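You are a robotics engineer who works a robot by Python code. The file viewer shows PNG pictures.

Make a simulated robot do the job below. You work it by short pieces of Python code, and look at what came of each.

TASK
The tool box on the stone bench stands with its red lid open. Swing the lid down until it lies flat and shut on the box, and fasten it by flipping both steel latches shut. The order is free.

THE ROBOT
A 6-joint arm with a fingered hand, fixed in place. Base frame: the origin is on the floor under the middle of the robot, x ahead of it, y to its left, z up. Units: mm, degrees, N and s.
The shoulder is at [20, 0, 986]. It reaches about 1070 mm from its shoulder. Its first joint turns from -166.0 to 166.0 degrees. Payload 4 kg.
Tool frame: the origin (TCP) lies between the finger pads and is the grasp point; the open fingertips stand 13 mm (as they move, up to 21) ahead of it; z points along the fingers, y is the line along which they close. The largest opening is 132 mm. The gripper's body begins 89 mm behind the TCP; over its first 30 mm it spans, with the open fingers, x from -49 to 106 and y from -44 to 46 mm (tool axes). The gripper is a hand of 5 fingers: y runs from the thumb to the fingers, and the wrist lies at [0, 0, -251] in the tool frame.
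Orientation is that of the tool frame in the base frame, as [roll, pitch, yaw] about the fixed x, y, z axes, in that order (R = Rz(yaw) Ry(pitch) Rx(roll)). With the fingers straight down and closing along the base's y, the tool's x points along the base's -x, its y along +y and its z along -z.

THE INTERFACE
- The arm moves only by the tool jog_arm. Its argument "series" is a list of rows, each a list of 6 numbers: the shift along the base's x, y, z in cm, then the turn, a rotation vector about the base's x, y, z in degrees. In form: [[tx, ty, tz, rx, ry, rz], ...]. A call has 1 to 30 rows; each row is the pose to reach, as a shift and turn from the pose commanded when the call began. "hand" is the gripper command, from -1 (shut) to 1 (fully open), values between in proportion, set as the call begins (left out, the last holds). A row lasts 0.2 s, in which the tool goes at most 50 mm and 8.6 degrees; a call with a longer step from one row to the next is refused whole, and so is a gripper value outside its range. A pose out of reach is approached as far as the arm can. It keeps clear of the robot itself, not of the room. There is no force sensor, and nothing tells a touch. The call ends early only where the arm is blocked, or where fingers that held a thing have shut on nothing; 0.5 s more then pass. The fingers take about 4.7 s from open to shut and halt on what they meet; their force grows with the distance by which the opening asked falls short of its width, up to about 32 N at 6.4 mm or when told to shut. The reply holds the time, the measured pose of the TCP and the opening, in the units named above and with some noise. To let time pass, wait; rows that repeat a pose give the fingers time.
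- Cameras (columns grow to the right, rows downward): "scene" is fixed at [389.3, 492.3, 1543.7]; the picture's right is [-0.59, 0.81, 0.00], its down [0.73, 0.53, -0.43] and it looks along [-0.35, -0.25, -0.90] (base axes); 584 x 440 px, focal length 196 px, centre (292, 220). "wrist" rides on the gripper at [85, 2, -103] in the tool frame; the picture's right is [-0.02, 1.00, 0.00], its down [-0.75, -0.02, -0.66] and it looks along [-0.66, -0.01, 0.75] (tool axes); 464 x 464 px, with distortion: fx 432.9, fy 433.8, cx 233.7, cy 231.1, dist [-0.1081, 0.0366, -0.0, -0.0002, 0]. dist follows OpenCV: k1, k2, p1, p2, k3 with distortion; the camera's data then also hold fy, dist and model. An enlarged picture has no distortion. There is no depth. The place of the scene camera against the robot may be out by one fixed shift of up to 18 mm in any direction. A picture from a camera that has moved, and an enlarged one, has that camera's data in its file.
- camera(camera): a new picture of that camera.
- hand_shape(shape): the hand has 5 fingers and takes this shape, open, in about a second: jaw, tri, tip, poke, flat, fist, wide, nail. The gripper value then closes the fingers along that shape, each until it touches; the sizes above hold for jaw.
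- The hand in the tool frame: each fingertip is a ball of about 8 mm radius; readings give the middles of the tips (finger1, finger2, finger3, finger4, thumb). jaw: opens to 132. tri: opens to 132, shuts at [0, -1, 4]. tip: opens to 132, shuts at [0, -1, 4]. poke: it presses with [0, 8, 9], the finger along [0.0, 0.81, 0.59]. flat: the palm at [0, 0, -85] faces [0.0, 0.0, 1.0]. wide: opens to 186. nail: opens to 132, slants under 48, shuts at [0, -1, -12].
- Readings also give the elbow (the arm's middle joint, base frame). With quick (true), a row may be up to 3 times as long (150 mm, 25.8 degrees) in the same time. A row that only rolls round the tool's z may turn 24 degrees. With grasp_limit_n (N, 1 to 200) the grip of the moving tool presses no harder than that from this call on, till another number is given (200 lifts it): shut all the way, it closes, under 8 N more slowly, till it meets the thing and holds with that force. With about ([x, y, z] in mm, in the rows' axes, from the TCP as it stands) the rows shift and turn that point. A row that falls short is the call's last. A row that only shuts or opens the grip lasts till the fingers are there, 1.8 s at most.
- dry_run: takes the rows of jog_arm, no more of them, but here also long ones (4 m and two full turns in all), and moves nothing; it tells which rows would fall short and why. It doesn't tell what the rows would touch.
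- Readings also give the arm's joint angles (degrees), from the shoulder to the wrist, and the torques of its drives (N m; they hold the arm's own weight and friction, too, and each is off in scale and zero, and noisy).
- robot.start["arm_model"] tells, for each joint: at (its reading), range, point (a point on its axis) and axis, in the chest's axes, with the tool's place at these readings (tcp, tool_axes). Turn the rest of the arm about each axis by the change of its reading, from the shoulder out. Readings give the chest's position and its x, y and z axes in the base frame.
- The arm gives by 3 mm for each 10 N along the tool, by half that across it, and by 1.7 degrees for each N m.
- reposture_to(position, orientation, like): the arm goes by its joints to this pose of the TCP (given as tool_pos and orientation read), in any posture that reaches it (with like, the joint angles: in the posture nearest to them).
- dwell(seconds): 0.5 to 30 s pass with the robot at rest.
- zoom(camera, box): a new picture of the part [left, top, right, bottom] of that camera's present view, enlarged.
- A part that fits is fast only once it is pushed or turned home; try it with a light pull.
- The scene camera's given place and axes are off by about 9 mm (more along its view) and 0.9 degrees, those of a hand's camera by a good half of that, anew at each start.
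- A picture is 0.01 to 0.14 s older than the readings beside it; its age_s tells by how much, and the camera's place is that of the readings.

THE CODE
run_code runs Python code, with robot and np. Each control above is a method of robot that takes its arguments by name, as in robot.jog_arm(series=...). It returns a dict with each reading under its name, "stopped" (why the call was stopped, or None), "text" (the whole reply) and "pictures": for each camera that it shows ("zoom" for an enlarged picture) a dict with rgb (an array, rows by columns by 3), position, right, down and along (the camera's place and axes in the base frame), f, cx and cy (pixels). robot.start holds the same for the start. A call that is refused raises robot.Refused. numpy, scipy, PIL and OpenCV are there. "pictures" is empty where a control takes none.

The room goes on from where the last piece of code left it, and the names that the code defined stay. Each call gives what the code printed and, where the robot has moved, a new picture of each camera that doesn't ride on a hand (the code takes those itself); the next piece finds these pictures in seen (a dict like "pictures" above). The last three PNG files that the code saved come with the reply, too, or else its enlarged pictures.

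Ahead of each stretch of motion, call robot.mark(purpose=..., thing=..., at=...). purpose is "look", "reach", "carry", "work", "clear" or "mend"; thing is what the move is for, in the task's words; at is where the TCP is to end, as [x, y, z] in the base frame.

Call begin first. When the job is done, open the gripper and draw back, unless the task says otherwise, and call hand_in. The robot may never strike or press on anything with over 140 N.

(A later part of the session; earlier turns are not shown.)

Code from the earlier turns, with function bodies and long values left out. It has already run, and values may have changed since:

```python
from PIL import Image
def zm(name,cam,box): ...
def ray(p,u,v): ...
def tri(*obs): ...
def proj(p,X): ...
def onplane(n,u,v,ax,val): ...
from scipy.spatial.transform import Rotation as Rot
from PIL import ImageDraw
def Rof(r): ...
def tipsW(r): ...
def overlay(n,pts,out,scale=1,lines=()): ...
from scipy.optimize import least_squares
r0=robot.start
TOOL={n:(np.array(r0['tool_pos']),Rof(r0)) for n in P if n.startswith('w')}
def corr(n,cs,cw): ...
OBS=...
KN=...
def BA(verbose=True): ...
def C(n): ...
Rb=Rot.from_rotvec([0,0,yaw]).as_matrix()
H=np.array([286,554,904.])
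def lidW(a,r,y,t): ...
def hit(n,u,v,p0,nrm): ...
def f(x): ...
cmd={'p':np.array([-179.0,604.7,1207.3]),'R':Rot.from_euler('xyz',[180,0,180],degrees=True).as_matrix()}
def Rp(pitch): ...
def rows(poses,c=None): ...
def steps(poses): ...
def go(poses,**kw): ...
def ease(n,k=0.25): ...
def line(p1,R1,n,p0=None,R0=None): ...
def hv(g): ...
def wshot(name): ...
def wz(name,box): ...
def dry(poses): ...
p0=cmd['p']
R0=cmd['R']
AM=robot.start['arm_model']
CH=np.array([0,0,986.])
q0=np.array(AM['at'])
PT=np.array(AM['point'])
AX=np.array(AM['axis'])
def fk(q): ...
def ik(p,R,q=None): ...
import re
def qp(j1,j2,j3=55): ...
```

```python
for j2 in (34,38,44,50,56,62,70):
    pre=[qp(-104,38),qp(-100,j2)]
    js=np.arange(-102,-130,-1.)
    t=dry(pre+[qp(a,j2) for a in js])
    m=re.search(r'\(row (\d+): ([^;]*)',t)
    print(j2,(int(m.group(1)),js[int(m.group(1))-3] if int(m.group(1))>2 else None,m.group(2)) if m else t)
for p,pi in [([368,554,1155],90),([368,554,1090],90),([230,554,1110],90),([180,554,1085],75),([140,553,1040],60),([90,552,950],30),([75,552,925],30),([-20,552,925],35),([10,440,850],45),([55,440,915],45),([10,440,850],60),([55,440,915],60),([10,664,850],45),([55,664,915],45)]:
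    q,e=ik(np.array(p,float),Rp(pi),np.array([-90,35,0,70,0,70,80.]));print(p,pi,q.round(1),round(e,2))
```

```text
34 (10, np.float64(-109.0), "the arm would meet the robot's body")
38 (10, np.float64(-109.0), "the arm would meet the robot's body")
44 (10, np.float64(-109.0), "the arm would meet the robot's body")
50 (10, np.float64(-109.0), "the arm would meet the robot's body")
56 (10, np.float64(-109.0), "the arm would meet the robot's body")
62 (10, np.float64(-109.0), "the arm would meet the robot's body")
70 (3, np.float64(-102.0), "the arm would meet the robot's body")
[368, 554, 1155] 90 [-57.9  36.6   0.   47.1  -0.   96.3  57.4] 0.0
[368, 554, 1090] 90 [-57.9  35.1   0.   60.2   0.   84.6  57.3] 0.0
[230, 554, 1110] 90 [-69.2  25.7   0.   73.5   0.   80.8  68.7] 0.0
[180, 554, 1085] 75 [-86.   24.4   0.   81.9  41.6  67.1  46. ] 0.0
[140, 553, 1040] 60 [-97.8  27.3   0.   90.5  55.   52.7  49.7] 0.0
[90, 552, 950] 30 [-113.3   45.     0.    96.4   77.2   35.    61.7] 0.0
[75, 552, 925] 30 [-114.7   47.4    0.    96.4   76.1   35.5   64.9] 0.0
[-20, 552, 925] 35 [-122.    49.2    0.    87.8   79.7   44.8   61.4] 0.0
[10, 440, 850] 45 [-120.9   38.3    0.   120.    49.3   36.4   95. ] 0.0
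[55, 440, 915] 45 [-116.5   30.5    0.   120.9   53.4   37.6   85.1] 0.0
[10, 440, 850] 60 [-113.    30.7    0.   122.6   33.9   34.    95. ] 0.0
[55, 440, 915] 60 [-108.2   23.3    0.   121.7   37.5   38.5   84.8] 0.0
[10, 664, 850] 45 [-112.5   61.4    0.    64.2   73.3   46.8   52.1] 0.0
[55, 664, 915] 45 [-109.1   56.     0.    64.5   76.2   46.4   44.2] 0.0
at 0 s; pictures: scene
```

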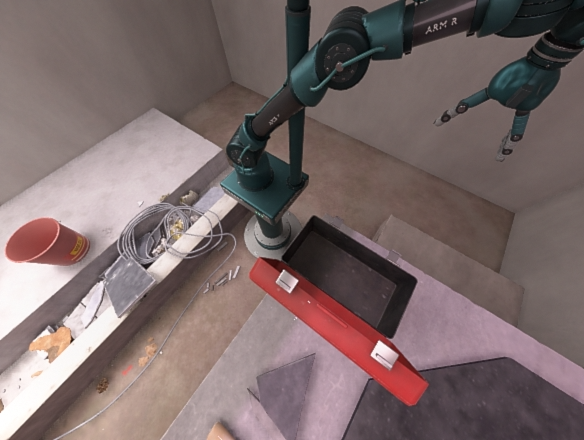

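```python
t0,Rt0=np.array(r0['tool_pos']),Rof(r0)
def tl(u,v,x): return (Rt0.T@(hit('sh',u/2,v/2,t0+Rt0@[x,0,0],Rt0[:,0])-t0)).round(1)
print('thumb',tl(133,463,0),tl(186,429,-9),tl(303,360,-10),tl(497,243,0))
print('f4',tl(573,718,-35),tl(634,674,-44),tl(701,572,-45),tl(750,385,-35))
def j2lim(j1): return np.interp(-j1,[60,70,80,90,100,108],[0,10,19,25.5,31,32])
def margin(q): return min(q[0]+108,q[1]-j2lim(q[0]),84-abs(q[4]),115-abs(q[5]),147-q[3],q[3]-2,172-abs(q[6]))
def Rlid(a,phi,psi,flip=False):
    a,phi,psi=np.radians([a,phi,psi]);u=np.array([-np.cos(a),0,np.sin(a)]); n=np.array([np.sin(a),0,np.cos(a)])
    h=-np.cos(psi)*u+np.sin(psi)*np.array([0,1,0]); z=np.cos(phi)*h-np.sin(phi)*n; y=np.sin(phi)*h+np.cos(phi)*n
    if flip:y=-y
    return Rb@np.stack([np.cross(y,z),y,z],1)
qs=np.array([-90,35,0,90,30,50,60.])
for yy in (0,55):
  for a,r in ((105,200),(75,200),(50,200),(25,200),(5,205),(2,235)):
    print('y',yy,'a',a)
    for phi in ((-15,0) if a>90 else (15,25,35)):
        o=[]
        for psi in (0,10,20,30,40,50):
            R=Rlid(a,phi,psi);p=lidW(a,r,yy,-10)-R@[0,-45,11];q,e=ik(p,R,qs);o.append('%5.1f(%4.0f,%3.0f)'%(margin(q),q[0],q[1]))
        print('   phi',phi,*o)
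```

```text
thumb [  0.  -76.    4.7] [ -9.  -69.7 -16.7] [-10.  -54.9 -47.5] [  0.  -33.2 -85.8]
f4 [-35.   73.4   4.9] [-44.   70.8 -19.3] [-45.   59.3 -51.2] [-35.   32.8 -90.3]
y 0 a 105
   phi -15  26.4( -58, 36)  30.4( -52, 30)  25.1( -50, 25)  20.9( -47, 21)  17.8( -44, 18)  15.9( -42, 16)
   phi 0  20.3( -47, 39)   3.0( -43, 42)   7.9( -41, 40)  28.1( -39, 31)  26.9( -37, 27)  24.8( -35, 25)
y 0 a 75
   phi 15  22.1( -66, 28)  21.0( -62, 23)  18.8( -59, 19)  15.8( -55, 16)  13.9( -51, 14)  13.6( -47, 14)
   phi 25  20.1( -55, 35)  30.2( -54, 30)  24.9( -52, 25)  21.8( -50, 22)  20.1( -47, 20)  19.8( -43, 20)
   phi 35  -8.9( -51, 41) -14.8( -49, 43)  13.0( -48, 34)  21.8( -46, 30)  23.3( -44, 28)  21.6( -41, 27)
y 0 a 50
   phi 15  -0.2( -91, 26)  -6.0( -89, 19)  -9.6( -86, 13) -11.3( -83,  9) -10.5( -78,  7)  -6.2( -72,  5)
   phi 25   2.5( -85, 24)  -1.5( -82, 19)  -3.5( -79, 14)  -3.4( -75, 11)  -1.4( -70,  9)   3.3( -65,  8)
   phi 35   8.0( -77, 24)   6.2( -74, 20)   5.5( -71, 17)   6.3( -68, 14)   8.8( -64, 13)  12.5( -60, 12)
y 0 a 25
   phi 15   0.3(-108, 35)  -2.9(-108, 29)  -7.8(-108, 24) -11.8(-107, 20) -14.7(-104, 17) -16.5(-100, 14)
   phi 25  -0.2(-103, 31)  -5.7(-103, 26) -10.3(-102, 21) -14.0(-100, 17) -15.4( -97, 14) -15.0( -92, 12)
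   phi 35  -1.8( -98, 28)  -6.1( -97, 23)  -9.3( -96, 19) -11.4( -93, 16) -12.1( -90, 13) -10.8( -85, 11)
y 0 a 5
   phi 15  -7.6(-116, 50)  -9.0(-117, 45)  -9.8(-118, 42)  -9.8(-118, 39)  -8.9(-117, 36)  -6.7(-115, 35)
   phi 25  -4.9(-113, 44)  -5.9(-114, 40)  -6.2(-114, 36)  -5.7(-114, 33)  -4.1(-112, 30)  -4.9(-109, 27)
   phi 35  -1.3(-109, 39)  -1.7(-110, 35)  -1.5(-110, 32)  -3.8(-109, 28)  -6.7(-106, 25)  -9.0(-103, 22)
y 0 a 2
   phi 15 -10.9(-119, 54) -12.6(-121, 49) -13.7(-122, 45) -14.1(-122, 42) -13.6(-122, 40) -12.0(-120, 39)
   phi 25  -8.6(-117, 48)  -9.8(-118, 43) -10.5(-118, 40) -10.4(-118, 36)  -9.4(-117, 33)  -7.2(-115, 31)
   phi 35  -5.4(-113, 42)  -6.1(-114, 38)  -6.3(-114, 35)  -5.7(-114, 31)  -4.2(-112, 28)  -6.5(-110, 25)
y 55 a 105
   phi -15  16.8( -60, 46)  33.2( -53, 41)  31.7( -53, 32)  26.5( -51, 27)  22.8( -49, 23)  20.4( -47, 20)
   phi 0  -5.9( -58, 61)  11.4( -47, 44)   3.8( -44, 46)  25.0( -43, 37)  31.8( -41, 32)  29.0( -39, 29)
y 55 a 75
   phi 15  27.3( -68, 36)  26.1( -64, 30)  23.8( -61, 25)  21.7( -59, 22)  19.4( -55, 19)  18.5( -52, 19)
   phi 25  29.5( -59, 38)  14.8( -56, 40)  32.3( -55, 32)  27.9( -53, 28)  25.6( -51, 26)  24.7( -48, 25)
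   phi 35   1.4( -54, 43)  -4.2( -52, 45)  -7.6( -50, 47)  16.9( -49, 37)  22.2( -47, 34)  22.2( -45, 32)
y 55 a 50
   phi 15   9.1( -92, 36)   0.8( -89, 26)  -3.4( -87, 20)  -5.7( -84, 16)  -5.9( -80, 13)  -2.8( -74, 11)
   phi 25  10.5( -86, 34)   4.7( -83, 26)   1.8( -80, 21)   1.2( -77, 17)   2.4( -73, 15)   5.8( -68, 14)
   phi 35  13.9( -79, 32)  11.5( -76, 27)  10.2( -73, 23)  10.2( -70, 20)  11.8( -67, 19)  15.0( -63, 18)
y 55 a 25
   phi 15   1.6(-106, 43)   1.4(-107, 35)  -2.0(-106, 30)  -6.3(-105, 25)  -9.5(-102, 22) -10.8( -98, 19)
   phi 25   5.5(-103, 39)   0.9(-102, 32)  -4.2(-101, 27)  -7.7( -99, 23)  -9.4( -96, 19)  -9.4( -92, 17)
   phi 35   5.9( -98, 36)   0.7( -97, 30)  -2.9( -95, 26)  -5.3( -93, 22)  -6.3( -90, 19)  -5.5( -86, 17)
y 55 a 5
   phi 15  -7.6(-113, 56)  -6.6(-115, 50)  -7.1(-115, 46)  -6.8(-115, 42)  -5.6(-114, 39)  -3.2(-111, 37)
   phi 25  -3.1(-111, 51)  -3.8(-112, 45)  -3.9(-112, 41)  -3.1(-111, 37)  -1.5(-109, 33)  -1.5(-107, 30)
   phi 35   0.1(-108, 46)  -0.1(-108, 41)   0.3(-108, 37)   1.1(-107, 33)  -1.9(-105, 30)  -4.3(-101, 27)
y 55 a 2
   phi 15 -12.7(-116, 60)  -9.9(-118, 54) -10.7(-119, 49) -10.8(-119, 45) -10.0(-118, 42)  -8.1(-116, 40)
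   phi 25  -6.5(-114, 55)  -7.5(-115, 49)  -7.8(-116, 44)  -7.5(-116, 40)  -6.3(-114, 37)  -3.9(-112, 34)
   phi 35  -3.7(-112, 49)  -4.1(-112, 44)  -4.1(-112, 40)  -3.3(-111, 36)  -1.7(-110, 32)  -2.4(-107, 29)
at 0 s; pictures: none, as the robot has not moved
```

```python
def ikf(p,R):
    # fast damped Newton from a generic seed
    q=np.array([-np.degrees(np.arctan2(p[1],p[0]-20)),35,0,90,0,50,0.]); idx=[0,1,3,4,5,6]
    a,B,_=fk(q); e=Rot.from_matrix(B.T@R).as_rotvec(degrees=True); q[6]=e[2]
    for it in range(40):
        R_=np.eye(3);t=np.zeros(3);pp=[];aa=[]
        for i in idx:
            ax=AX[i]/np.linalg.norm(AX[i]);pp.append(R_@PT[i]+t+CH);aa.append(R_@ax)
            th=np.radians(q[i]-q0[i]);K=np.array([[0,-ax[2],ax[1]],[ax[2],0,-ax[0]],[-ax[1],ax[0],0]])
            Ri=np.eye(3)+np.sin(th)*K+(1-np.cos(th))*K@K;t=t+R_@(PT[i]-Ri@PT[i]);R_=R_@Ri
        a=R_@np.array(AM['tcp'])+t+CH;B=R_@np.array(AM['tool_axes']).T
        e=np.r_[p-a,300*Rot.from_matrix(R@B.T).as_rotvec()]
        if np.linalg.norm(e)<0.05:break
        aa=np.array(aa);J=np.vstack([np.cross(aa,a-np.array(pp)).T,300*aa.T])
        d=np.degrees(np.linalg.solve(J.T@J+4*np.eye(6),J.T@e));d*=min(1,20/np.abs(d).max());q[idx]+=d
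    q[6]=(q[6]+180)%360-180
    return q,np.linalg.norm(e)
def Rlat(th,lat,yw,flip):
    R=Rp(90)@(np.diag([-1,-1,1.]) if flip else np.eye(3))
    return Rot.from_euler('zxy',[yw,-lat,-th],degrees=True).as_matrix()@R
import time;t_=time.time()
for nm,tip,ang,flip in (('jaw thumb',[0,-76,3.4],-16,1),('wide thumb',[0,-103,-15],-36,1),('wide fingers',[-12,102,-13],26,0),('jaw fingers',[-12,74,5],6,0)):
    d=np.array([0,np.sin(np.radians(ang)),np.cos(np.radians(ang))])
    for yl in (440,664):
        best=[]
        for th in (0,5,10,15,20,25,30):
            for lat in (0,10,20,30):
                for yw in (-30,0,30):
                    R=Rlat(th,lat,yw,flip);m=99
                    for B in ([15,yl,835],[56,yl,900]):
                        q,e=ikf(np.array(B)-R@tip,R);m=min(m,margin(q) if e<1 else -99)
                        if m<1.5:break
                    dd=R@d
                    if m>=1.5:best.append((round(np.degrees(np.arctan2(dd[0],-dd[2]))),th,lat,yw,round(float(m),1)))
        print(nm,yl,sorted(best,reverse=True)[:7])
print(time.time()-t_)
```

```text
jaw thumb 440 [(37, 20, 30, -30, 1.8), (33, 15, 30, 0, 2.6), (32, 15, 30, -30, 4.3), (31, 15, 20, -30, 2.9), (28, 10, 30, 0, 4.6), (27, 10, 30, -30, 6.9), (26, 10, 20, -30, 3.9)]
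jaw thumb 664 [(31, 15, 10, 0, 2.6), (31, 15, 0, 0, 2.7), (29, 15, 10, 30, 3.3), (29, 15, 0, 30, 3.0), (29, 15, 0, -30, 3.8), (26, 10, 10, 0, 5.6), (26, 10, 0, 0, 5.4)]
wide thumb 440 [(58, 15, 30, -30, 3.2), (53, 15, 20, -30, 1.6), (53, 10, 30, -30, 5.5), (50, 10, 30, 0, 3.3), (48, 10, 20, -30, 4.1), (48, 5, 30, -30, 7.9), (45, 5, 30, 0, 5.0)]
wide thumb 664 [(50, 10, 30, 0, 6.3), (47, 15, 0, -30, 2.7), (46, 15, 10, 30, 1.8), (46, 10, 10, 0, 4.0), (46, 10, 0, 0, 3.5), (45, 5, 30, 0, 8.3), (42, 10, 0, 30, 3.8)]
wide fingers 440 [(50, 20, 30, -30, 1.7), (45, 15, 30, -30, 3.9), (41, 15, 20, -30, 2.4), (40, 10, 30, -30, 6.2), (39, 10, 30, 0, 3.7), (37, 10, 20, 0, 1.7), (36, 10, 20, -30, 4.9)]
wide fingers 664 [(39, 10, 30, 0, 2.6), (38, 15, 0, -30, 3.1), (37, 15, 10, 30, 1.6), (36, 10, 10, 0, 4.1), (36, 10, 0, 0, 3.7), (34, 5, 30, 0, 4.6), (33, 10, 0, 30, 3.5)]
jaw fingers 440 [(26, 20, 30, -30, 2.5), (22, 15, 30, 0, 3.1), (21, 15, 30, 30, 2.3), (21, 15, 30, -30, 5.0), (21, 15, 20, -30, 3.7), (17, 10, 30, 0, 5.8), (16, 10, 30, -30, 7.6)]
jaw fingers 664 [(25, 20, 0, -30, 1.9), (21, 15, 0, 0, 3.0), (20, 15, 10, 30, 3.0), (20, 15, 0, 30, 2.8), (20, 15, 0, -30, 4.4), (16, 10, 10, 0, 5.7), (16, 10, 0, 0, 5.6)]
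2.3322839736938477
at 0 s; pictures: none, as the robot has not moved
```

```python
YL=42
def tipz(g): return np.interp(g,[0,33,66,100,132],[5,11,13,11,5])
def cage(a,phi,rf,g,tf=-8,psi=0):
    R=Rlid(a,phi,psi,True); return lidW(a,rf,YL,tf)-R@[0,g/2+8,tipz(g)],R
def chk(poses):
    for p,R in poses:
        q,e=ikf(p,R);print(p.round(0),q.round(0),'m %.1f'%margin(q),'' if e<1 else 'ERR')
Ra=Rlid(105.5,-15.5,8,True)
pa=np.array([364,592,1156.])
m1=line(pa,Ra,19)
S=ease(19)
m1=[(p+np.array([0,42*np.sin(np.pi*s**0.7),0]),R) for (p,R),s in zip(m1,S)]
chk(m1);print(steps(m1));print(dry(m1))
sw=[cage(105.5,-15.5,157,64,psi=8),cage(90,-3,174,64,psi=5),cage(70,11,193,64,psi=2),cage(50,22,195,64),cage(40,27,196,90),cage(30,32,197,90),cage(20,38,199,90),cage(10,44,202,90),cage(5,46,208,90),cage(2,47,218,90),cage(0,48,222,90),cage(0,55,235,90)]
chk(sw);print(dry(m1[2::3]+sw))
```

```text
[-175.  609. 1207.] [-108.   37.    0.   38.   -0.  105.   17.] m 0.3 
[-163.  615. 1206.] [-107.   37.    0.   37.   -1.  105.   15.] m 1.5 
[-143.  623. 1204.] [-105.   37.    0.   37.   -2.  105.   11.] m 3.4 
[-115.  630. 1201.] [-102.   37.    0.   39.   -3.  104.    5.] m 5.8 
[ -79.  637. 1198.] [-99.  36.   0.  41.  -5. 102.  -2.] m 6.0 
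[ -41.  641. 1194.] [-95.  35.   0.  43.  -8. 100. -10.] m 7.0 
[  -3.  642. 1191.] [-91.  34.   0.  46. -10.  98. -17.] m 8.0 
[  35.  642. 1187.] [-87.  33.   0.  48. -13.  96. -24.] m 9.6 
[  73.  639. 1183.] [-84.  33.   0.  50. -16.  94. -31.] m 11.4 
[ 112.  636. 1180.] [-80.  32.   0.  51. -19.  93. -39.] m 13.6 
[ 150.  631. 1176.] [-76.  32.   0.  52. -20.  91. -48.] m 16.6 
[ 188.  625. 1173.] [-75.  31.   0.  54.  -0.  89. -74.] m 16.8 
[ 226.  618. 1169.] [-69.  32.   0.  54. -19.  88. -68.] m 22.8 ERR
[ 264.  611. 1165.] [-67.  31.   0.  57.  -6.  86. -89.] m 23.9 ERR
[ 300.  604. 1162.] [-63.  31.   0.  57.  -9.  86. -96.] m 28.3 ERR
[ 328.  599. 1159.] [ -60.   32.    0.   56.  -12.   85. -101.] m 29.6 ERR
[ 348.  595. 1158.] [ -58.   32.    0.   55.  -13.   85. -105.] m 29.6 ERR
[ 360.  593. 1156.] [ -56.   33.    0.   55.  -14.   85. -107.] m 29.6 ERR
[ 364.  592. 1156.] [ -56.   33.    0.   55.  -14.   85. -108.] m 29.6 ERR
(np.float64(38.911628294362046), np.float64(6.219316314082031))
would fall short: row 13, 14, 15, 16, 17, 18, 19 (row 13: the arm can't take that pose from this posture; short by 19.0 mm and 3.0 degrees; another posture of the arm reaches the last pose)
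[ 360.  593. 1070.] [ -57.   36.    0.   63.  -16.   74. -106.] m 35.7 
[ 317.  595. 1093.] [ -64.   33.    0.   64.    2.   77. -118.] m 28.8 
[ 250.  596. 1102.] [ -77.   31.    0.   66.   36.   76. -140.] m 15.4 
[ 188.  595. 1073.] [ -88.   31.    0.   73.   51.   67. -142.] m 7.5 
[ 175.  595. 1055.] [ -91.   32.    0.   77.   53.   61. -139.] m 5.7 
[ 152.  595. 1031.] [ -95.   33.    0.   81.   55.   55. -135.] m 4.4 
[ 135.  595. 1002.] [ -99.   35.    0.   85.   56.   51. -130.] m 4.4 
[121. 595. 972.] [-101.   37.    0.   88.   57.   47. -125.] m 5.9 
[112. 594. 957.] [-103.   39.    0.   89.   59.   44. -123.] m 4.6 
[100. 594. 947.] [-105.   41.    0.   89.   61.   44. -122.] m 2.8 
[ 95. 594. 940.] [-106.   41.    0.   89.   62.   43. -121.] m 2.0 
[ 87. 594. 936.] [-104.   39.    0.   90.   54.   46. -118.] m 4.1 
would fall short: row 5, 6, 9, 10, 11, 12, 13, 14, 15, 16, 17, 18 (row 5: the arm can't take that pose from this posture; short by 92.0 mm and 15.0 degrees; another posture of the arm reaches the last pose)
at 0 s; pictures: scene
```

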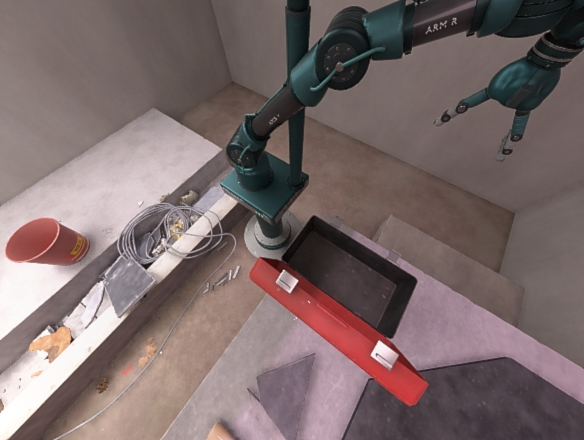

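```python
def radial(p,tilt,Rv):
    az=np.arctan2(p[1],p[0]-20); return Rot.from_rotvec(np.radians(tilt)*np.array([np.sin(az),-np.cos(az),0])).as_matrix()@Rv
Rv1=Rlid(90,0,0,True)
m1=[]
for (p,R),s in zip(line(pa,Rv1,19),S):
    p=p+np.array([0,46*np.sin(np.pi*s**0.7),0]); m1.append((p,radial(p,10*s,R)))
chk(m1);print(steps(m1));print(dry(m1))
print(dry(m1+sw[:11]))
```

```text
[-175.  609. 1207.] [-108.   37.    0.   38.   -0.  105.   17.] m 0.3 
[-163.  616. 1206.] [-107.   37.    0.   37.   -0.  105.   14.] m 1.5 
[-143.  625. 1204.] [-105.   37.    0.   37.   -0.  105.    9.] m 3.4 
[-115.  633. 1201.] [-102.   37.    0.   39.   -0.  103.    1.] m 5.8 
[ -79.  640. 1198.] [-99.  36.   0.  41.  -0. 101.  -8.] m 5.8 
[ -41.  644. 1194.] [-95.  35.   0.  44.  -0.  99. -18.] m 6.5 
[  -3.  646. 1191.] [-92.  34.   0.  46.  -0.  97. -27.] m 7.3 
[  35.  646. 1187.] [-89.  33.   0.  49.  -0.  94. -37.] m 8.3 
[  73.  643. 1183.] [-85.  32.   0.  51.  -0.  92. -47.] m 9.6 
[ 112.  639. 1180.] [-82.  31.   0.  53.  -0.  91. -56.] m 11.2 
[ 150.  634. 1176.] [-78.  31.   0.  54.   0.  89. -67.] m 13.3 
[ 188.  628. 1173.] [-75.  31.   0.  55.   0.  87. -76.] m 16.1 
[ 226.  621. 1169.] [-72.  31.   0.  56.   0.  86. -86.] m 19.2 
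[ 264.  613. 1165.] [-68.  31.   0.  56.   0.  85. -96.] m 22.8 
[ 300.  606. 1162.] [ -65.   32.    0.   55.    0.   84. -105.] m 26.6 
[ 328.  600. 1159.] [ -63.   33.    0.   54.    0.   84. -112.] m 29.7 
[ 348.  595. 1158.] [ -61.   33.    0.   53.    0.   84. -117.] m 31.4 
[ 360.  593. 1156.] [ -60.   34.    0.   53.    0.   84. -120.] m 31.4 
[ 364.  592. 1156.] [ -60.   34.    0.   53.    0.   84. -121.] m 31.4 
(np.float64(39.02082901970752), np.float64(6.4363366441699))
every row is in reach
every row is in reach
at 0 s; pictures: scene
```

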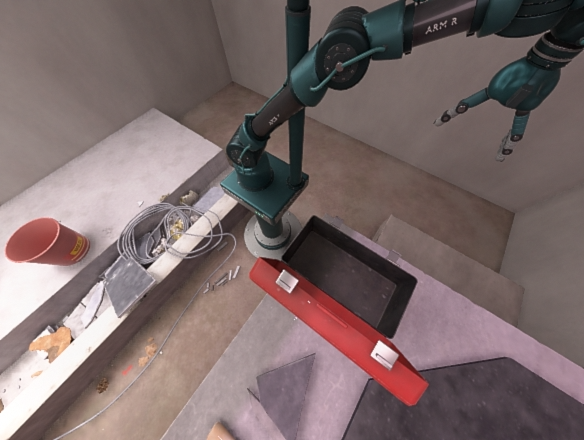

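```python
robot.mark(purpose='reach',thing='red lid of the tool box',at=[360,593,1070])
r=go(m1,hand=hv(100))
wshot('w1')
zm('s1','scene',[240,230,460,430])
def boxlines(a):
    L=[np.array([lidW(0,r_,y_,0) for r_,y_ in((4,-195),(209,-195),(209,195),(4,195),(4,-195))])]
    for t in (0,55): L.append(np.array([lidW(a,r_,y_,t) for r_,y_ in((4,-195),(209,-195),(209,195),(4,195),(4,-195))]))
    return L
def ov(n,out,lines=(),pts=(),scale=2):
    p=C(n);im=Image.fromarray(p['rgb']); im=im.resize((im.width*scale,im.height*scale),Image.LANCZOS); d=ImageDraw.Draw(im)
    def ok(Xs):
        e=Xs-p['position'];return (e@p['along'])>0.55*np.linalg.norm(e,axis=1) if n in TOOL else (e@p['along'])>1
    for L in lines:
        for a,b in zip(L,L[1:]):
            Xs=np.linspace(a,b,40);Xs=Xs[ok(Xs)]
            if len(Xs)>1: d.line([tuple(q) for q in (proj(p,Xs)+.5)*scale-.5],fill=(255,255,0))
    if len(pts):
        for u,v in (proj(p,pts)+.5)*scale-.5:
            d.line([u-5,v,u+5,v],fill=(0,255,0));d.line([u,v-5,u,v+5],fill=(0,255,0))
    im.save(out)
ov('w1','o1.png',boxlines(105.5),tipsW(r));ov('s1','o2.png',boxlines(105.5),tipsW(r))
```

```text
time_s: 4.2
tool_pos: [364.5, 593.1, 1155.2]
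orientation: [-174.7, 8.5, -89.1]
finger_gap: 99.9
shape: jaw
fingertips: [[34.6, 57.9, 5.0], [11.9, 58.0, 5.1], [-12.0, 58.2, 4.4], [-35.3, 57.7, 5.0], [-0.5, -59.7, 3.5]]
joint angles: [-60.1, 34.2, 0.0, 51.9, 2.0, 83.9, -122.4]
joint torques: [-1.8, -28.9, 0.72, -10.65, 0.19, 0.03, 0.16]
elbow: [162.9, 252.7, 1339.0]
joints allow a turn about the tool's z of: [300.0, -50.0]
chest position: [-0.1, -1.4, 985.8]
chest axes: [[1.0, 0.0, 0.0], [0.0, 1.0, 0.0], [0.0, 0.0, 1.0]]
stopped None err [ 0.5  1.1 -0.8] [-0.09 -0.16 -0.01]
s1 (440, 584, 3) {'f': 430.6, 'cx': 164.4, 'cy': -22.0}
at 4 s; pictures: scene, s1.png, o1.png, o2.png
```

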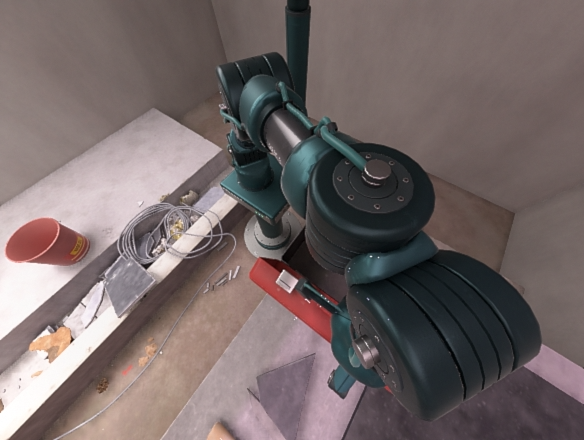

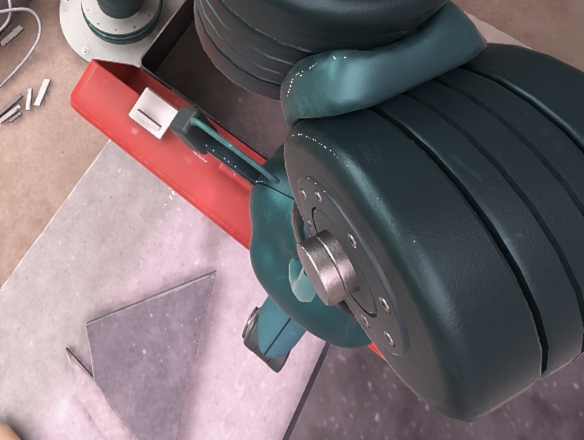

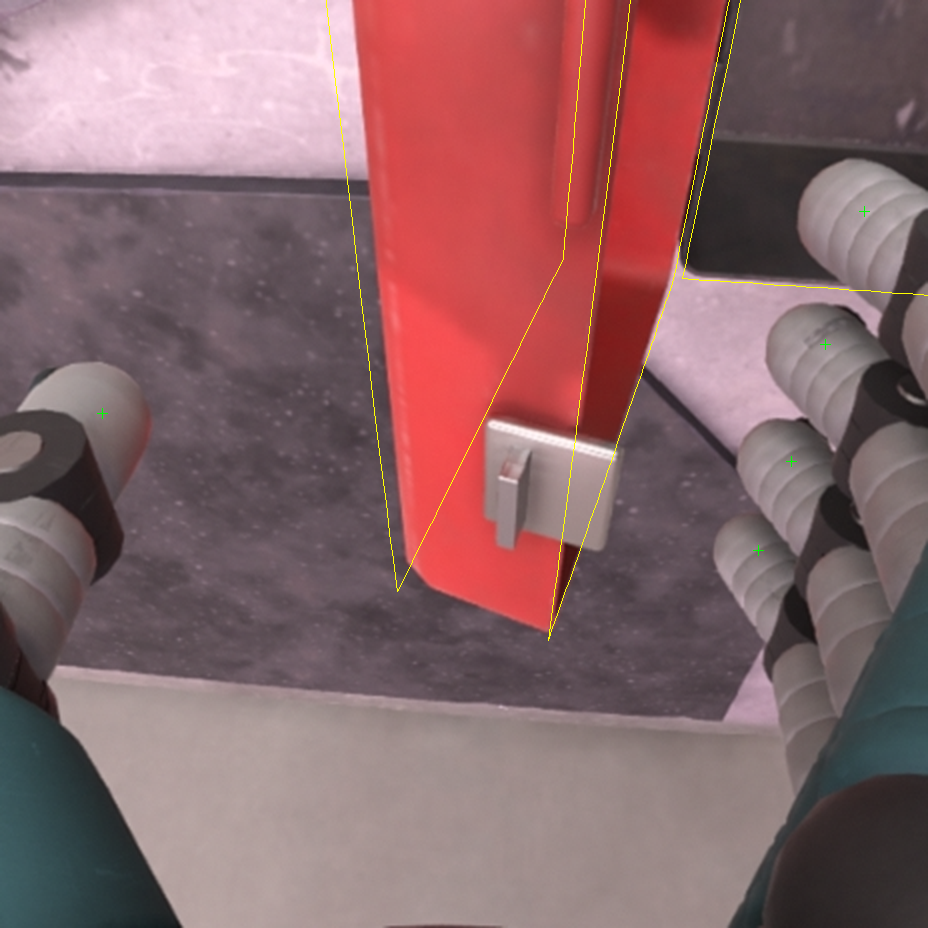

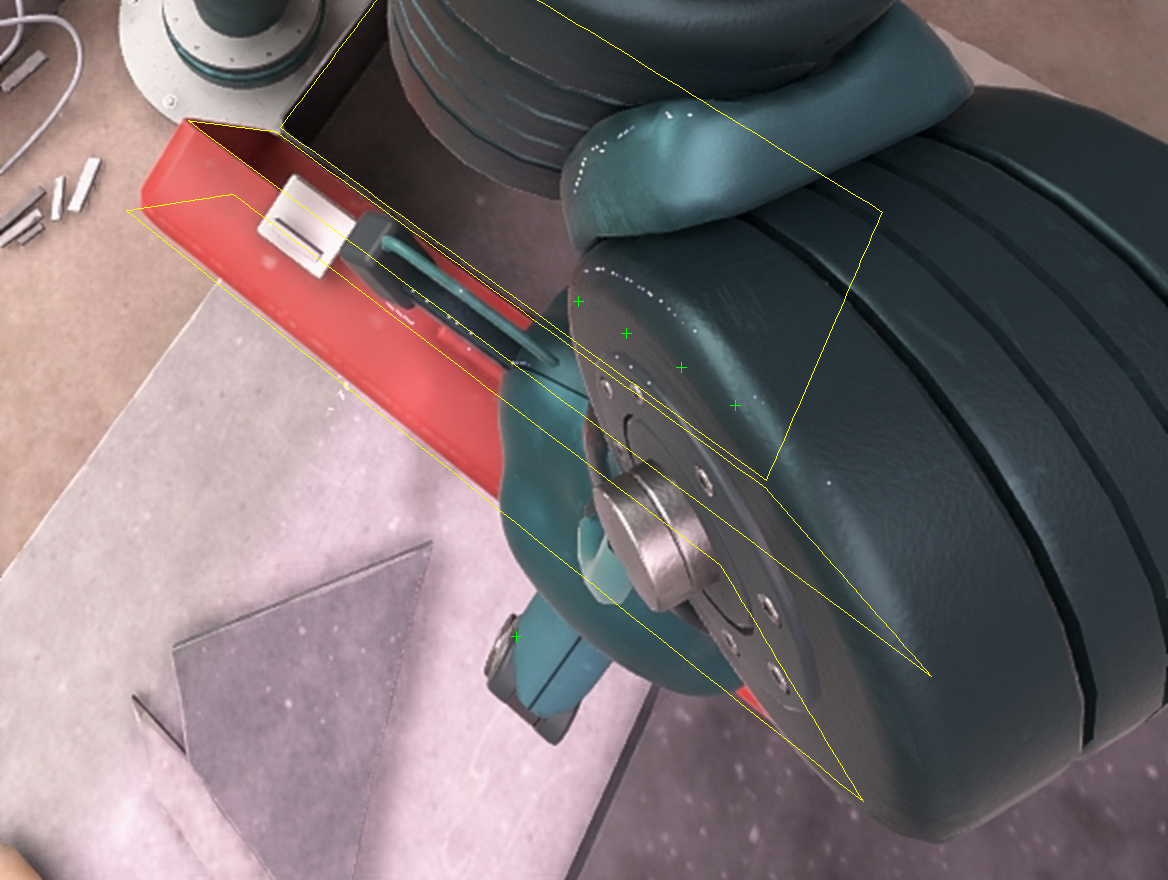

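```python
wz('w1a',[225,190,325,290]); wz('w1b',[255,60,375,180]); wz('w1c',[180,230,310,340])
```

```text
w1a (464, 464, 3) {'f': 1995.3, 'cx': 40.2, 'cy': 190.7}
w1b (464, 464, 3) {'f': 1615.1, 'cx': -79.0, 'cy': 654.6}
w1c (464, 464, 3) {'f': 1531.0, 'cx': 191.4, 'cy': 39.9}
at 4 s; pictures: w1a.png, w1b.png, w1c.png
```

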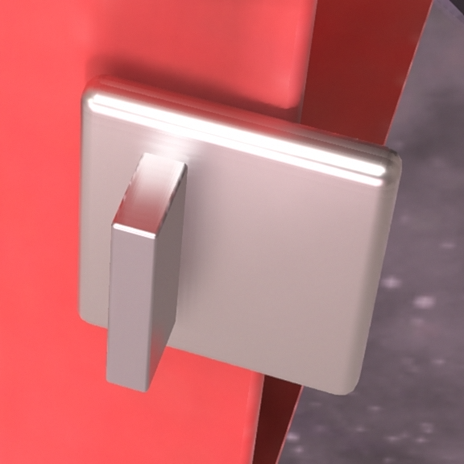

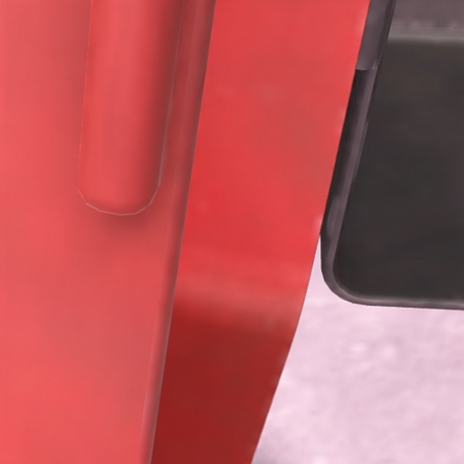

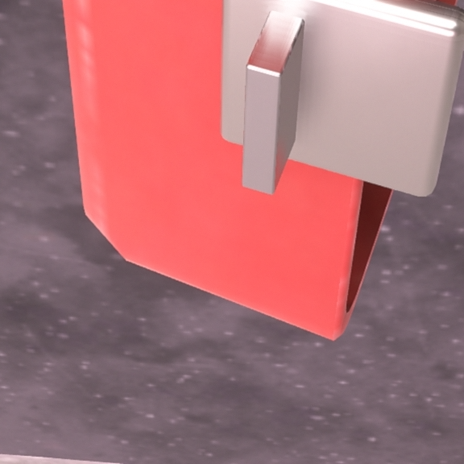

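```python
OBS['c1']=[('w1a',112,231),('sc',170,167)];OBS['c2']=[('w1a',156,237),('sc',177,156)]
OBS['c3']=[('w1a',107,382),('sc',245,224)];OBS['c4']=[('w1a',147,391),('sc',252,212)]
OBS['hBR'].append(('w1b',367,70))
OBS['bead']=[('w1b',120,205),('se',371,252)]
T1=tipsW(r)
for k,(u,v) in {0:(860,216),1:(820,354),2:(786,465),3:(757,555),4:(98,415)}.items(): KN.append((T1[k],'w1',u/2-.25,v/2-.25,1.0))
cs,cw,X=BA()
def tolid(p,a):
    a=np.radians(a);e=Rb.T@(p-H);return np.array([e@[-np.cos(a),0,np.sin(a)],e[1],e@[np.sin(a),0,np.cos(a)]]).round(1)
for k in('c1','c2','c3','c4','bead'):print(k,tolid(X[k],105))
```

```text
res hBR se [ 0.5 -1.4 -0.5]
  res b0 we [1.8 1.1 0.1]
  res b0 sd [ 0.3  2.3 -0.8]
  res b60 we [-2.4 -0.6 -0.5]
  res b300 sbase [ 1.5  1.9 -1.1]
  res b180 sbase [-0.7 -4.   1.6]
  kn sh [-0.4  0.   0.7]
  kn sh [-0.   0.8  0.5]
  kn wf [ 0.2 -0.6 -0.3]
  kn wf [ 1.2 -1.   0.4]
  kn wf [ 0.6 -1.2 -0.1]
  kn w1 [-0.2 -0.3 -0.1]
  kn w1 [-0.3 -0.9 -0.6]
  kn w1 [-0.7 -0.3 -0. ]
  kn w1 [-0.1 -0.3 -0.3]
  kn w1 [-0.1  0.4  0.4]
cost 25.37718094254364 cs [ 0.99 -3.18  2.15 -0.53 -0.02  0.3 ] cw [ 2.2   0.69 -4.74 -0.16  0.13 -0.92] [215.2  56.8]
pAL [ 74.  416.7 906. ]
pAR [ 73.5 461.8 906.2]
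pBL [ 73.1 640.4 906.1]
pBR [ 73.3 685.6 906.1]
lAL [ 24.7 422.2 887.6]
lAR [ 24.7 455.9 887.6]
lBL [ 23.9 646.4 887.6]
lBR [ 24.  679.6 887.6]
bench [-19.8 368.5 779.8]
hAL [285.6 419.9 904.9]
hAR [285.  460.5 905. ]
hBL [284.  644.5 905. ]
hBR [283.8 683.8 905. ]
c1 [ 358.7  651.3 1117.8]
c2 [ 354.2  651.9 1117.7]
c3 [ 358.5  679.4 1117.2]
c4 [ 353.9  679.6 1117.9]
bead [ 346.8  586.5 1106.8]
b0 [215.2   0.   56.8]
b60 [107.6 186.4  56.8]
b300 [ 107.6 -186.4   56.8]
b180 [-215.2    0.    56.8]
c1 [225.6  96.7  15.7]
c2 [224.3  97.3  11.4]
c3 [225.  124.7  15.9]
c4 [224.4 125.   11.3]
bead [211.7  31.9   6.6]
at 4 s; pictures: none, as the robot has not moved
```

```python
from scipy.interpolate import PchipInterpolator, CubicSpline
H=np.array([284.6,553,905.]); yaw=np.radians(0.3); Rb=Rot.from_rotvec([0,0,yaw]).as_matrix()
def tipz(g): return 5
def spline(keys,ts):
    ks=[(cmd['p'],cmd['R'])]+list(keys);ts=[0]+list(ts)
    Y=np.array([np.r_[p,Rot.from_matrix(R@cmd['R'].T).as_rotvec()] for p,R in ks])
    from scipy.interpolate import CubicHermiteSpline
    D=PchipInterpolator(ts,Y).derivative()(ts);D[0]=0;D[-1]=0
    f=CubicHermiteSpline(ts,Y,D)
    return [(y[:3],Rot.from_rotvec(y[3:]).as_matrix()@cmd['R']) for y in f(np.arange(1,ts[-1]+1))]
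keys=[(np.array([363,594,1090.]),Rlid(105.5,-17,7.5,True)),(np.array([356,594.5,1076.]),Rlid(105.5,-15.5,7,True)),cage(90,-3,177,64,psi=5),cage(70,11,192,64,psi=2),cage(52,21,192,64)]
m2=spline(keys,[5,7,10,14,19])
chk(m2);print(steps(m2));t=dry(m2);print(t)
if t.startswith('every'):
    robot.mark(purpose='work',thing='red lid of the tool box',at=[round(float(v)) for v in m2[-1][0]])
    r=go(m2,hand=hv(64),grasp_limit_n=12)
    wshot('w2');zm('s2','scene',[250,170,450,370])
    ov('w2','o1.png',boxlines(52),tipsW(r));ov('s2','o2.png',boxlines(52),tipsW(r))
```

```text
[ 364.  592. 1151.] [ -60.   34.    0.   53.   -1.   83. -119.] m 32.0 
[ 364.  593. 1137.] [ -59.   34.    0.   55.   -4.   82. -116.] m 33.5 
[ 364.  593. 1120.] [ -59.   34.    0.   57.   -7.   80. -113.] m 34.5 
[ 363.  594. 1102.] [ -58.   35.    0.   59.   -9.   78. -111.] m 35.0 
[ 363.  594. 1090.] [ -58.   36.    0.   60.  -11.   77. -109.] m 35.6 
[ 361.  594. 1081.] [ -57.   36.    0.   60.  -14.   77. -107.] m 36.0 
[ 356.  594. 1076.] [ -57.   36.    0.   61.  -16.   77. -106.] m 36.1 
[ 347.  595. 1079.] [ -59.   35.    0.   62.  -12.   77. -108.] m 35.2 
[ 332.  595. 1085.] [ -61.   34.    0.   64.   -5.   77. -113.] m 32.7 
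[ 316.  595. 1089.] [ -64.   33.    0.   65.    2.   76. -118.] m 28.7 
[ 300.  595. 1091.] [ -67.   32.    0.   66.   10.   76. -123.] m 24.9 
[ 282.  595. 1092.] [ -70.   31.    0.   67.   18.   76. -128.] m 21.1 
[ 265.  595. 1093.] [ -73.   31.    0.   68.   26.   75. -133.] m 18.0 
[ 250.  595. 1094.] [ -76.   31.    0.   68.   33.   75. -137.] m 15.4 
[ 236.  595. 1091.] [ -79.   31.    0.   69.   38.   73. -140.] m 13.0 
[ 222.  595. 1085.] [ -82.   31.    0.   70.   43.   71. -141.] m 11.0 
[ 209.  595. 1077.] [ -84.   31.    0.   72.   45.   69. -140.] m 9.6 
[ 200.  595. 1071.] [ -85.   31.    0.   73.   47.   67. -140.] m 8.7 
[ 197.  595. 1068.] [ -86.   31.    0.   74.   48.   67. -140.] m 8.3 
(np.float64(17.805827857176222), np.float64(2.1732522118987116))
every row is in reach
time_s: 8.5
tool_pos: [196.2, 594.9, 1067.1]
orientation: [-163.1, 0.1, -89.7]
finger_gap: 63.3
shape: jaw
fingertips: [[35.2, 40.9, 5.1], [12.2, 40.9, 4.2], [-11.9, 39.6, 5.7], [-35.1, 40.2, 5.1], [-0.1, -40.6, 3.1]]
joint angles: [-86.1, 31.3, 0.0, 73.5, 47.5, 66.9, -139.5]
joint torques: [-0.63, -27.82, 0.09, -10.02, 0.72, -0.17, 0.27]
elbow: [39.8, 270.5, 1351.7]
joints allow a turn about the tool's z of: [310.0, -30.0]
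chest position: [-0.1, -1.4, 985.8]
chest axes: [[1.0, 0.0, 0.0], [0.0, 1.0, 0.0], [0.0, 0.0, 1.0]]
stopped None err [-0.5  0.4 -0.7] [0.1 0.1 0. ]
s2 (440, 584, 3) {'f': 430.6, 'cx': 164.4, 'cy': 110.0}
at 8 s; pictures: scene, s2.png, o1.png, o2.png
```

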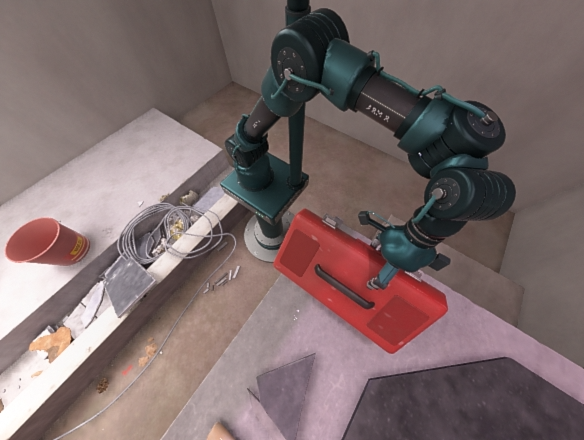

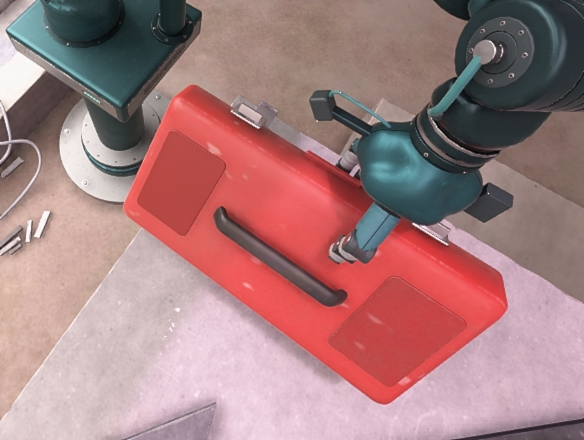

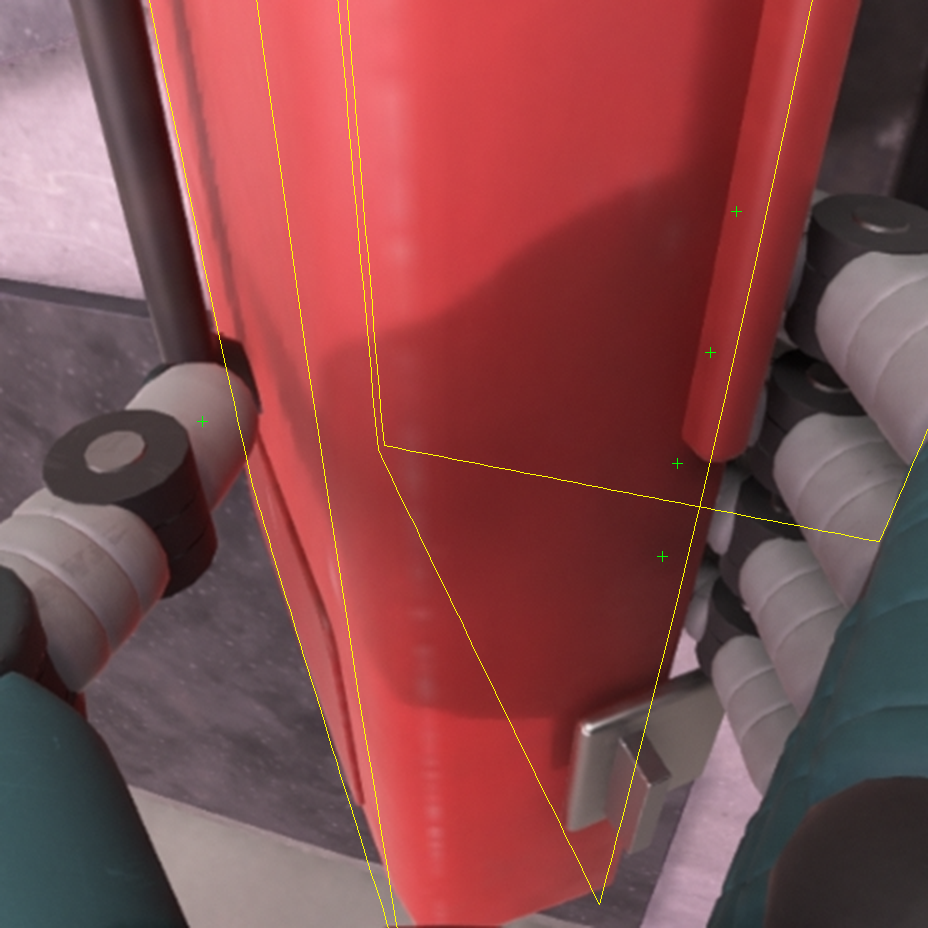

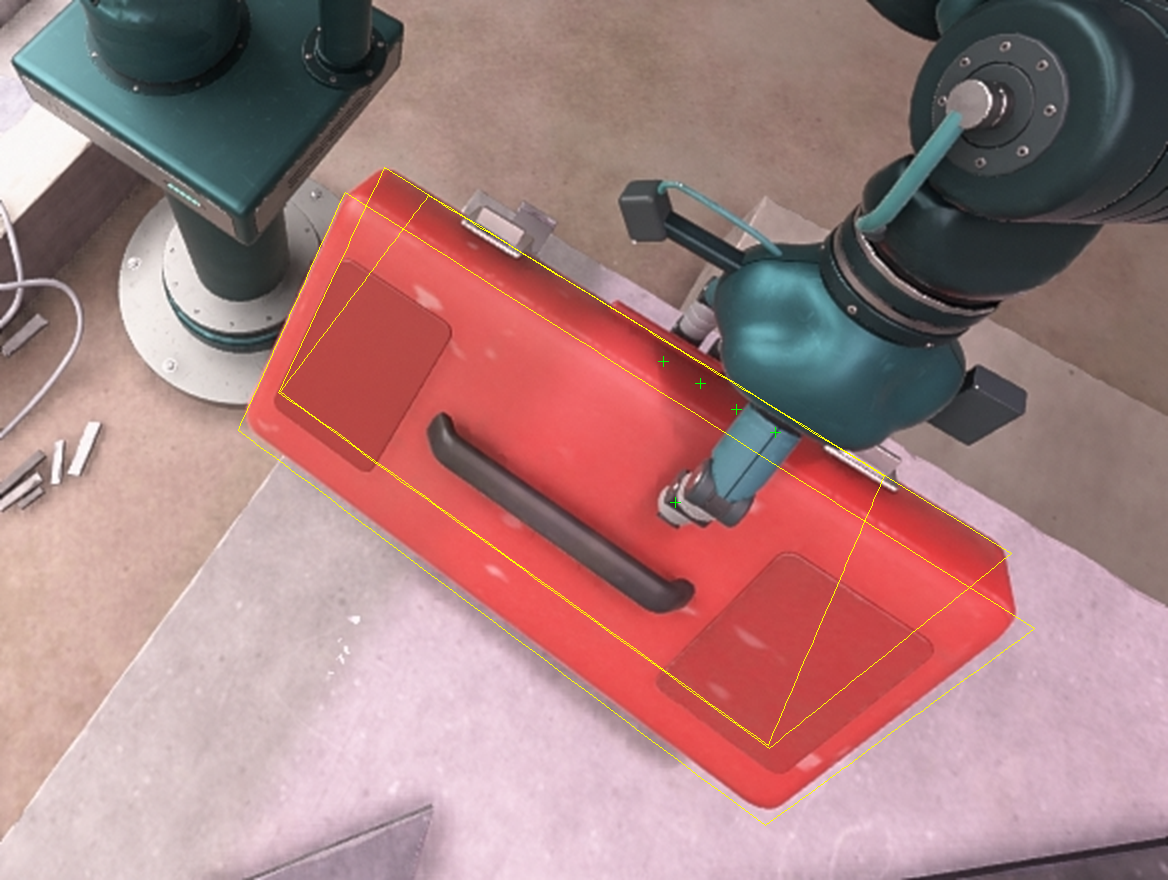

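```python
wz('w2a',[50,130,190,270]); wz('w2b',[320,80,464,330]); zm('s2a','scene',[305,250,395,320])
a=52;n_=Rb@np.array([np.sin(np.radians(a)),0,np.cos(np.radians(a))]);u_=Rb@np.array([-np.cos(np.radians(a)),0,np.sin(np.radians(a))])
for u,v in((443,422),(682,590)): print('foot',tolid(hit('s2',u/2,v/2,H+54*n_,n_),a))
print('bar',tolid(hit('s2',550/2,525/2,H+105*u_,u_),a),tolid(hit('w2',142/2,150/2,H+105*u_,u_),a))
print([tolid(t,a) for t in tipsW(r)])
print('catch',tolid(hit('w2',660/2,782/2,H+224.6*u_,u_),a))
```

```text
w2a (464, 464, 3) {'f': 1390.7, 'cx': 604.5, 'cy': 334.3}
w2b (464, 464, 3) {'f': 774.5, 'cx': 18.3, 'cy': 281.0}
s2a (440, 584, 3) {'f': 1230.2, 'cx': -72.6, 'cy': -188.6}
foot [111.2 -79.4  54. ]
foot [109.9  78.1  54. ]
bar [105.    1.3  67.8] [105.   18.   66.2]
[array([191.9,   7.2,  -9.7]), array([192.8,  30.2,  -9.4]), array([191. ,  54.3,  -8.7]), array([191.8,  77.5,  -9. ]), array([164.5,  42.4,  67.1])]
catch [224.6  96.8   7.2]
at 8 s; pictures: w2a.png, w2b.png, s2a.png
```

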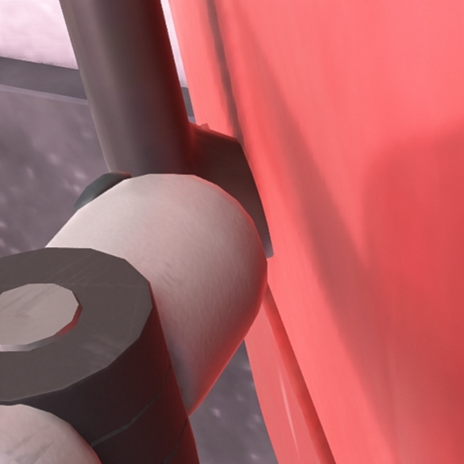

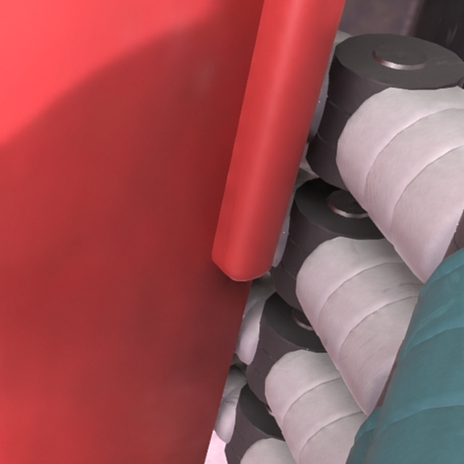

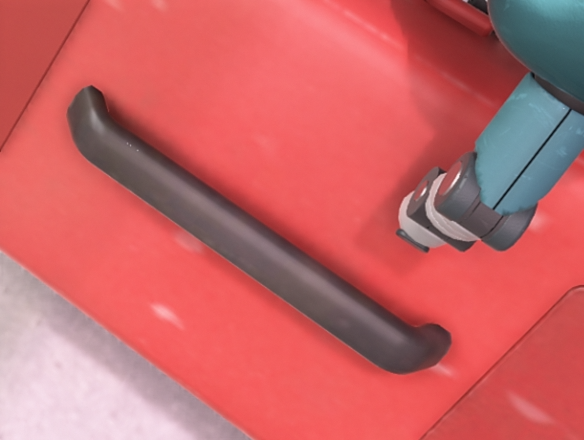

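```python
g=82
def boxW(x,y,z): return H+Rb@(np.array([x,y,z])-H)
def fpose(x,z,pitch):
    R=Rlid(0,pitch,0,True); return boxW(x,H[1]+YL,z)-R@[0,g/2+8,5],R
keys=[cage(38,27,195,g),cage(24,33,197,g),cage(10,39.5,200,g),fpose(76,919.5,49),fpose(68,913.5,49),fpose(64.5,906.5,49),fpose(63,900,49)]
m3=spline(keys,[4,7,11,13,15,17,19])
chk(m3);print(steps(m3));t=dry(m3);print(t)
if t.startswith('every'):
    robot.mark(purpose='work',thing='red lid of the tool box',at=[round(float(v)) for v in m3[-1][0]])
    r=go(m3,hand=hv(g))
    wshot('w3');zm('s3','scene',[250,170,450,370]);print(tipsW(r))
    ov('w3','o1.png',boxlines(0),tipsW(r));ov('s3','o2.png',boxlines(0),tipsW(r))
```

```text
[ 194.  595. 1066.] [ -87.   31.    0.   74.   48.   66. -139.] m 7.9 
[ 186.  594. 1060.] [ -88.   31.    0.   76.   50.   64. -139.] m 6.9 
[ 177.  594. 1052.] [ -91.   32.    0.   77.   52.   61. -138.] m 5.9 
[ 168.  594. 1044.] [ -93.   32.    0.   79.   54.   58. -137.] m 5.2 
[ 158.  594. 1034.] [ -95.   33.    0.   81.   55.   56. -135.] m 4.7 
[ 148.  594. 1021.] [ -97.   34.    0.   83.   57.   53. -133.] m 4.4 
[ 140.  594. 1009.] [ -99.   35.    0.   84.   58.   51. -131.] m 4.4 
[134. 594. 997.] [-100.   36.    0.   85.   59.   48. -130.] m 4.8 
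[129. 594. 986.] [-101.   37.    0.   86.   61.   46. -128.] m 5.8 
[125. 594. 976.] [-102.   38.    0.   87.   61.   45. -127.] m 5.6 
[120. 594. 967.] [-103.   39.    0.   88.   62.   44. -126.] m 4.8 
[115. 594. 961.] [-104.   40.    0.   88.   62.   44. -124.] m 4.2 
[109. 594. 955.] [-104.   40.    0.   89.   62.   44. -123.] m 3.6 
[105. 594. 952.] [-105.   40.    0.   89.   61.   44. -123.] m 3.2 
[101. 594. 949.] [-105.   40.    0.   89.   61.   44. -122.] m 2.9 
[ 99. 594. 946.] [-105.   41.    0.   89.   61.   44. -122.] m 2.7 
[ 98. 594. 942.] [-105.   41.    0.   89.   61.   43. -121.] m 2.6 
[ 97. 594. 938.] [-105.   41.    0.   89.   60.   43. -121.] m 2.6 
[ 96. 594. 936.] [-105.   41.    0.   90.   60.   43. -120.] m 2.5 
(np.float64(16.50230082249931), np.float64(2.8470442562531137))
would fall short: row 5, 6, 7, 8, 9, 10, 11, 12, 13, 14, 15, 16, 17, 18, 19 (row 5: the arm would meet the robot's body; short by 6.0 mm and 1.0 degrees; no clear posture reaches the last pose from here; it does with the tool turned by [0.0, 30.0, 0.0] degrees about the base axes)
at 8 s; pictures: scene
```

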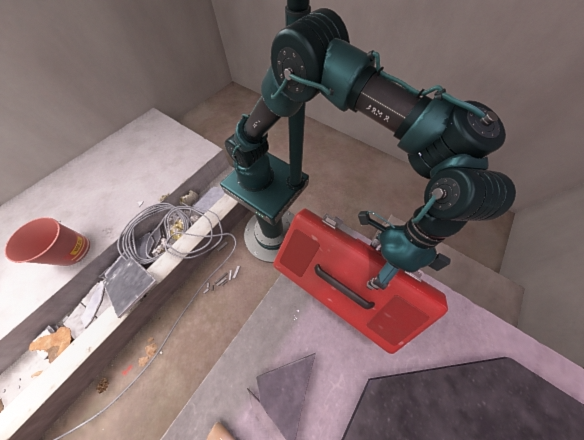

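```python
def qpose(q):
    a,B,_=fk(np.array(q,float));u,_,vt=np.linalg.svd(B);return a,u@vt
qc=np.array(r['joint angles'])
def lim_j1(j2,j3=70,j4=45,j5=55):
    pre=[qpose([-78,31,0,73,47,66,-139]),qpose([-76,j2,0,j3,j4,j5,-130])]
    js=np.arange(-79,-121,-1.5)
    t=dry(pre+[qpose([a,j2,0,j3,j4,j5,-130]) for a in js])
    m=re.search(r'\(row (\d+): ([^;]*);([^;]*)',t)
    return (int(m.group(1)),js[int(m.group(1))-3] if int(m.group(1))>2 else None,m.group(2),m.group(3)) if m else t
for j2 in (16,20,24,28,32,36,40,45,50,56,62,70,80):
    print(j2,lim_j1(j2))
print(lim_j1(40,110),lim_j1(40,40),lim_j1(40,70,0))
```

```text
16 (2, None, "the arm would meet the robot's body", ' short by 70.0 mm and 10.0 degrees')
20 (4, np.float64(-80.5), "the arm would meet the robot's body", ' short by 15.0 mm and 1.0 degrees')
24 (11, np.float64(-91.0), "the arm would meet the robot's body", ' short by 16.0 mm and 1.0 degrees')
28 (12, np.float64(-92.5), "the arm would meet the robot's body", ' short by 9.0 mm and 1.0 degrees')
32 (13, np.float64(-94.0), "the arm would meet the robot's body", ' short by 4.0 mm and 0.0 degrees')
36 (13, np.float64(-94.0), "the arm would meet the robot's body", ' short by 4.0 mm and 0.0 degrees')
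40 (13, np.float64(-94.0), "the arm would meet the robot's body", ' short by 3.0 mm and 0.0 degrees')
45 (13, np.float64(-94.0), "the arm would meet the robot's body", ' short by 3.0 mm and 0.0 degrees')
50 (13, np.float64(-94.0), "the arm would meet the robot's body", ' short by 4.0 mm and 0.0 degrees')
56 (13, np.float64(-94.0), "the arm would meet the robot's body", ' short by 3.0 mm and 0.0 degrees')
62 (13, np.float64(-94.0), "the arm would meet the robot's body", ' short by 5.0 mm and 0.0 degrees')
70 (13, np.float64(-94.0), "the arm would meet the robot's body", ' short by 4.0 mm and 0.0 degrees')
80 (14, np.float64(-95.5), "the arm would meet the robot's body", ' short by 18.0 mm and 2.0 degrees')
(14, np.float64(-95.5), "the arm would meet the robot's body", ' short by 15.0 mm and 2.0 degrees') (13, np.float64(-94.0), "the arm would meet the robot's body", ' short by 4.0 mm and 0.0 degrees') (13, np.float64(-94.0), "the arm would meet the robot's body", ' short by 4.0 mm and 0.0 degrees')
at 8 s; pictures: scene
```

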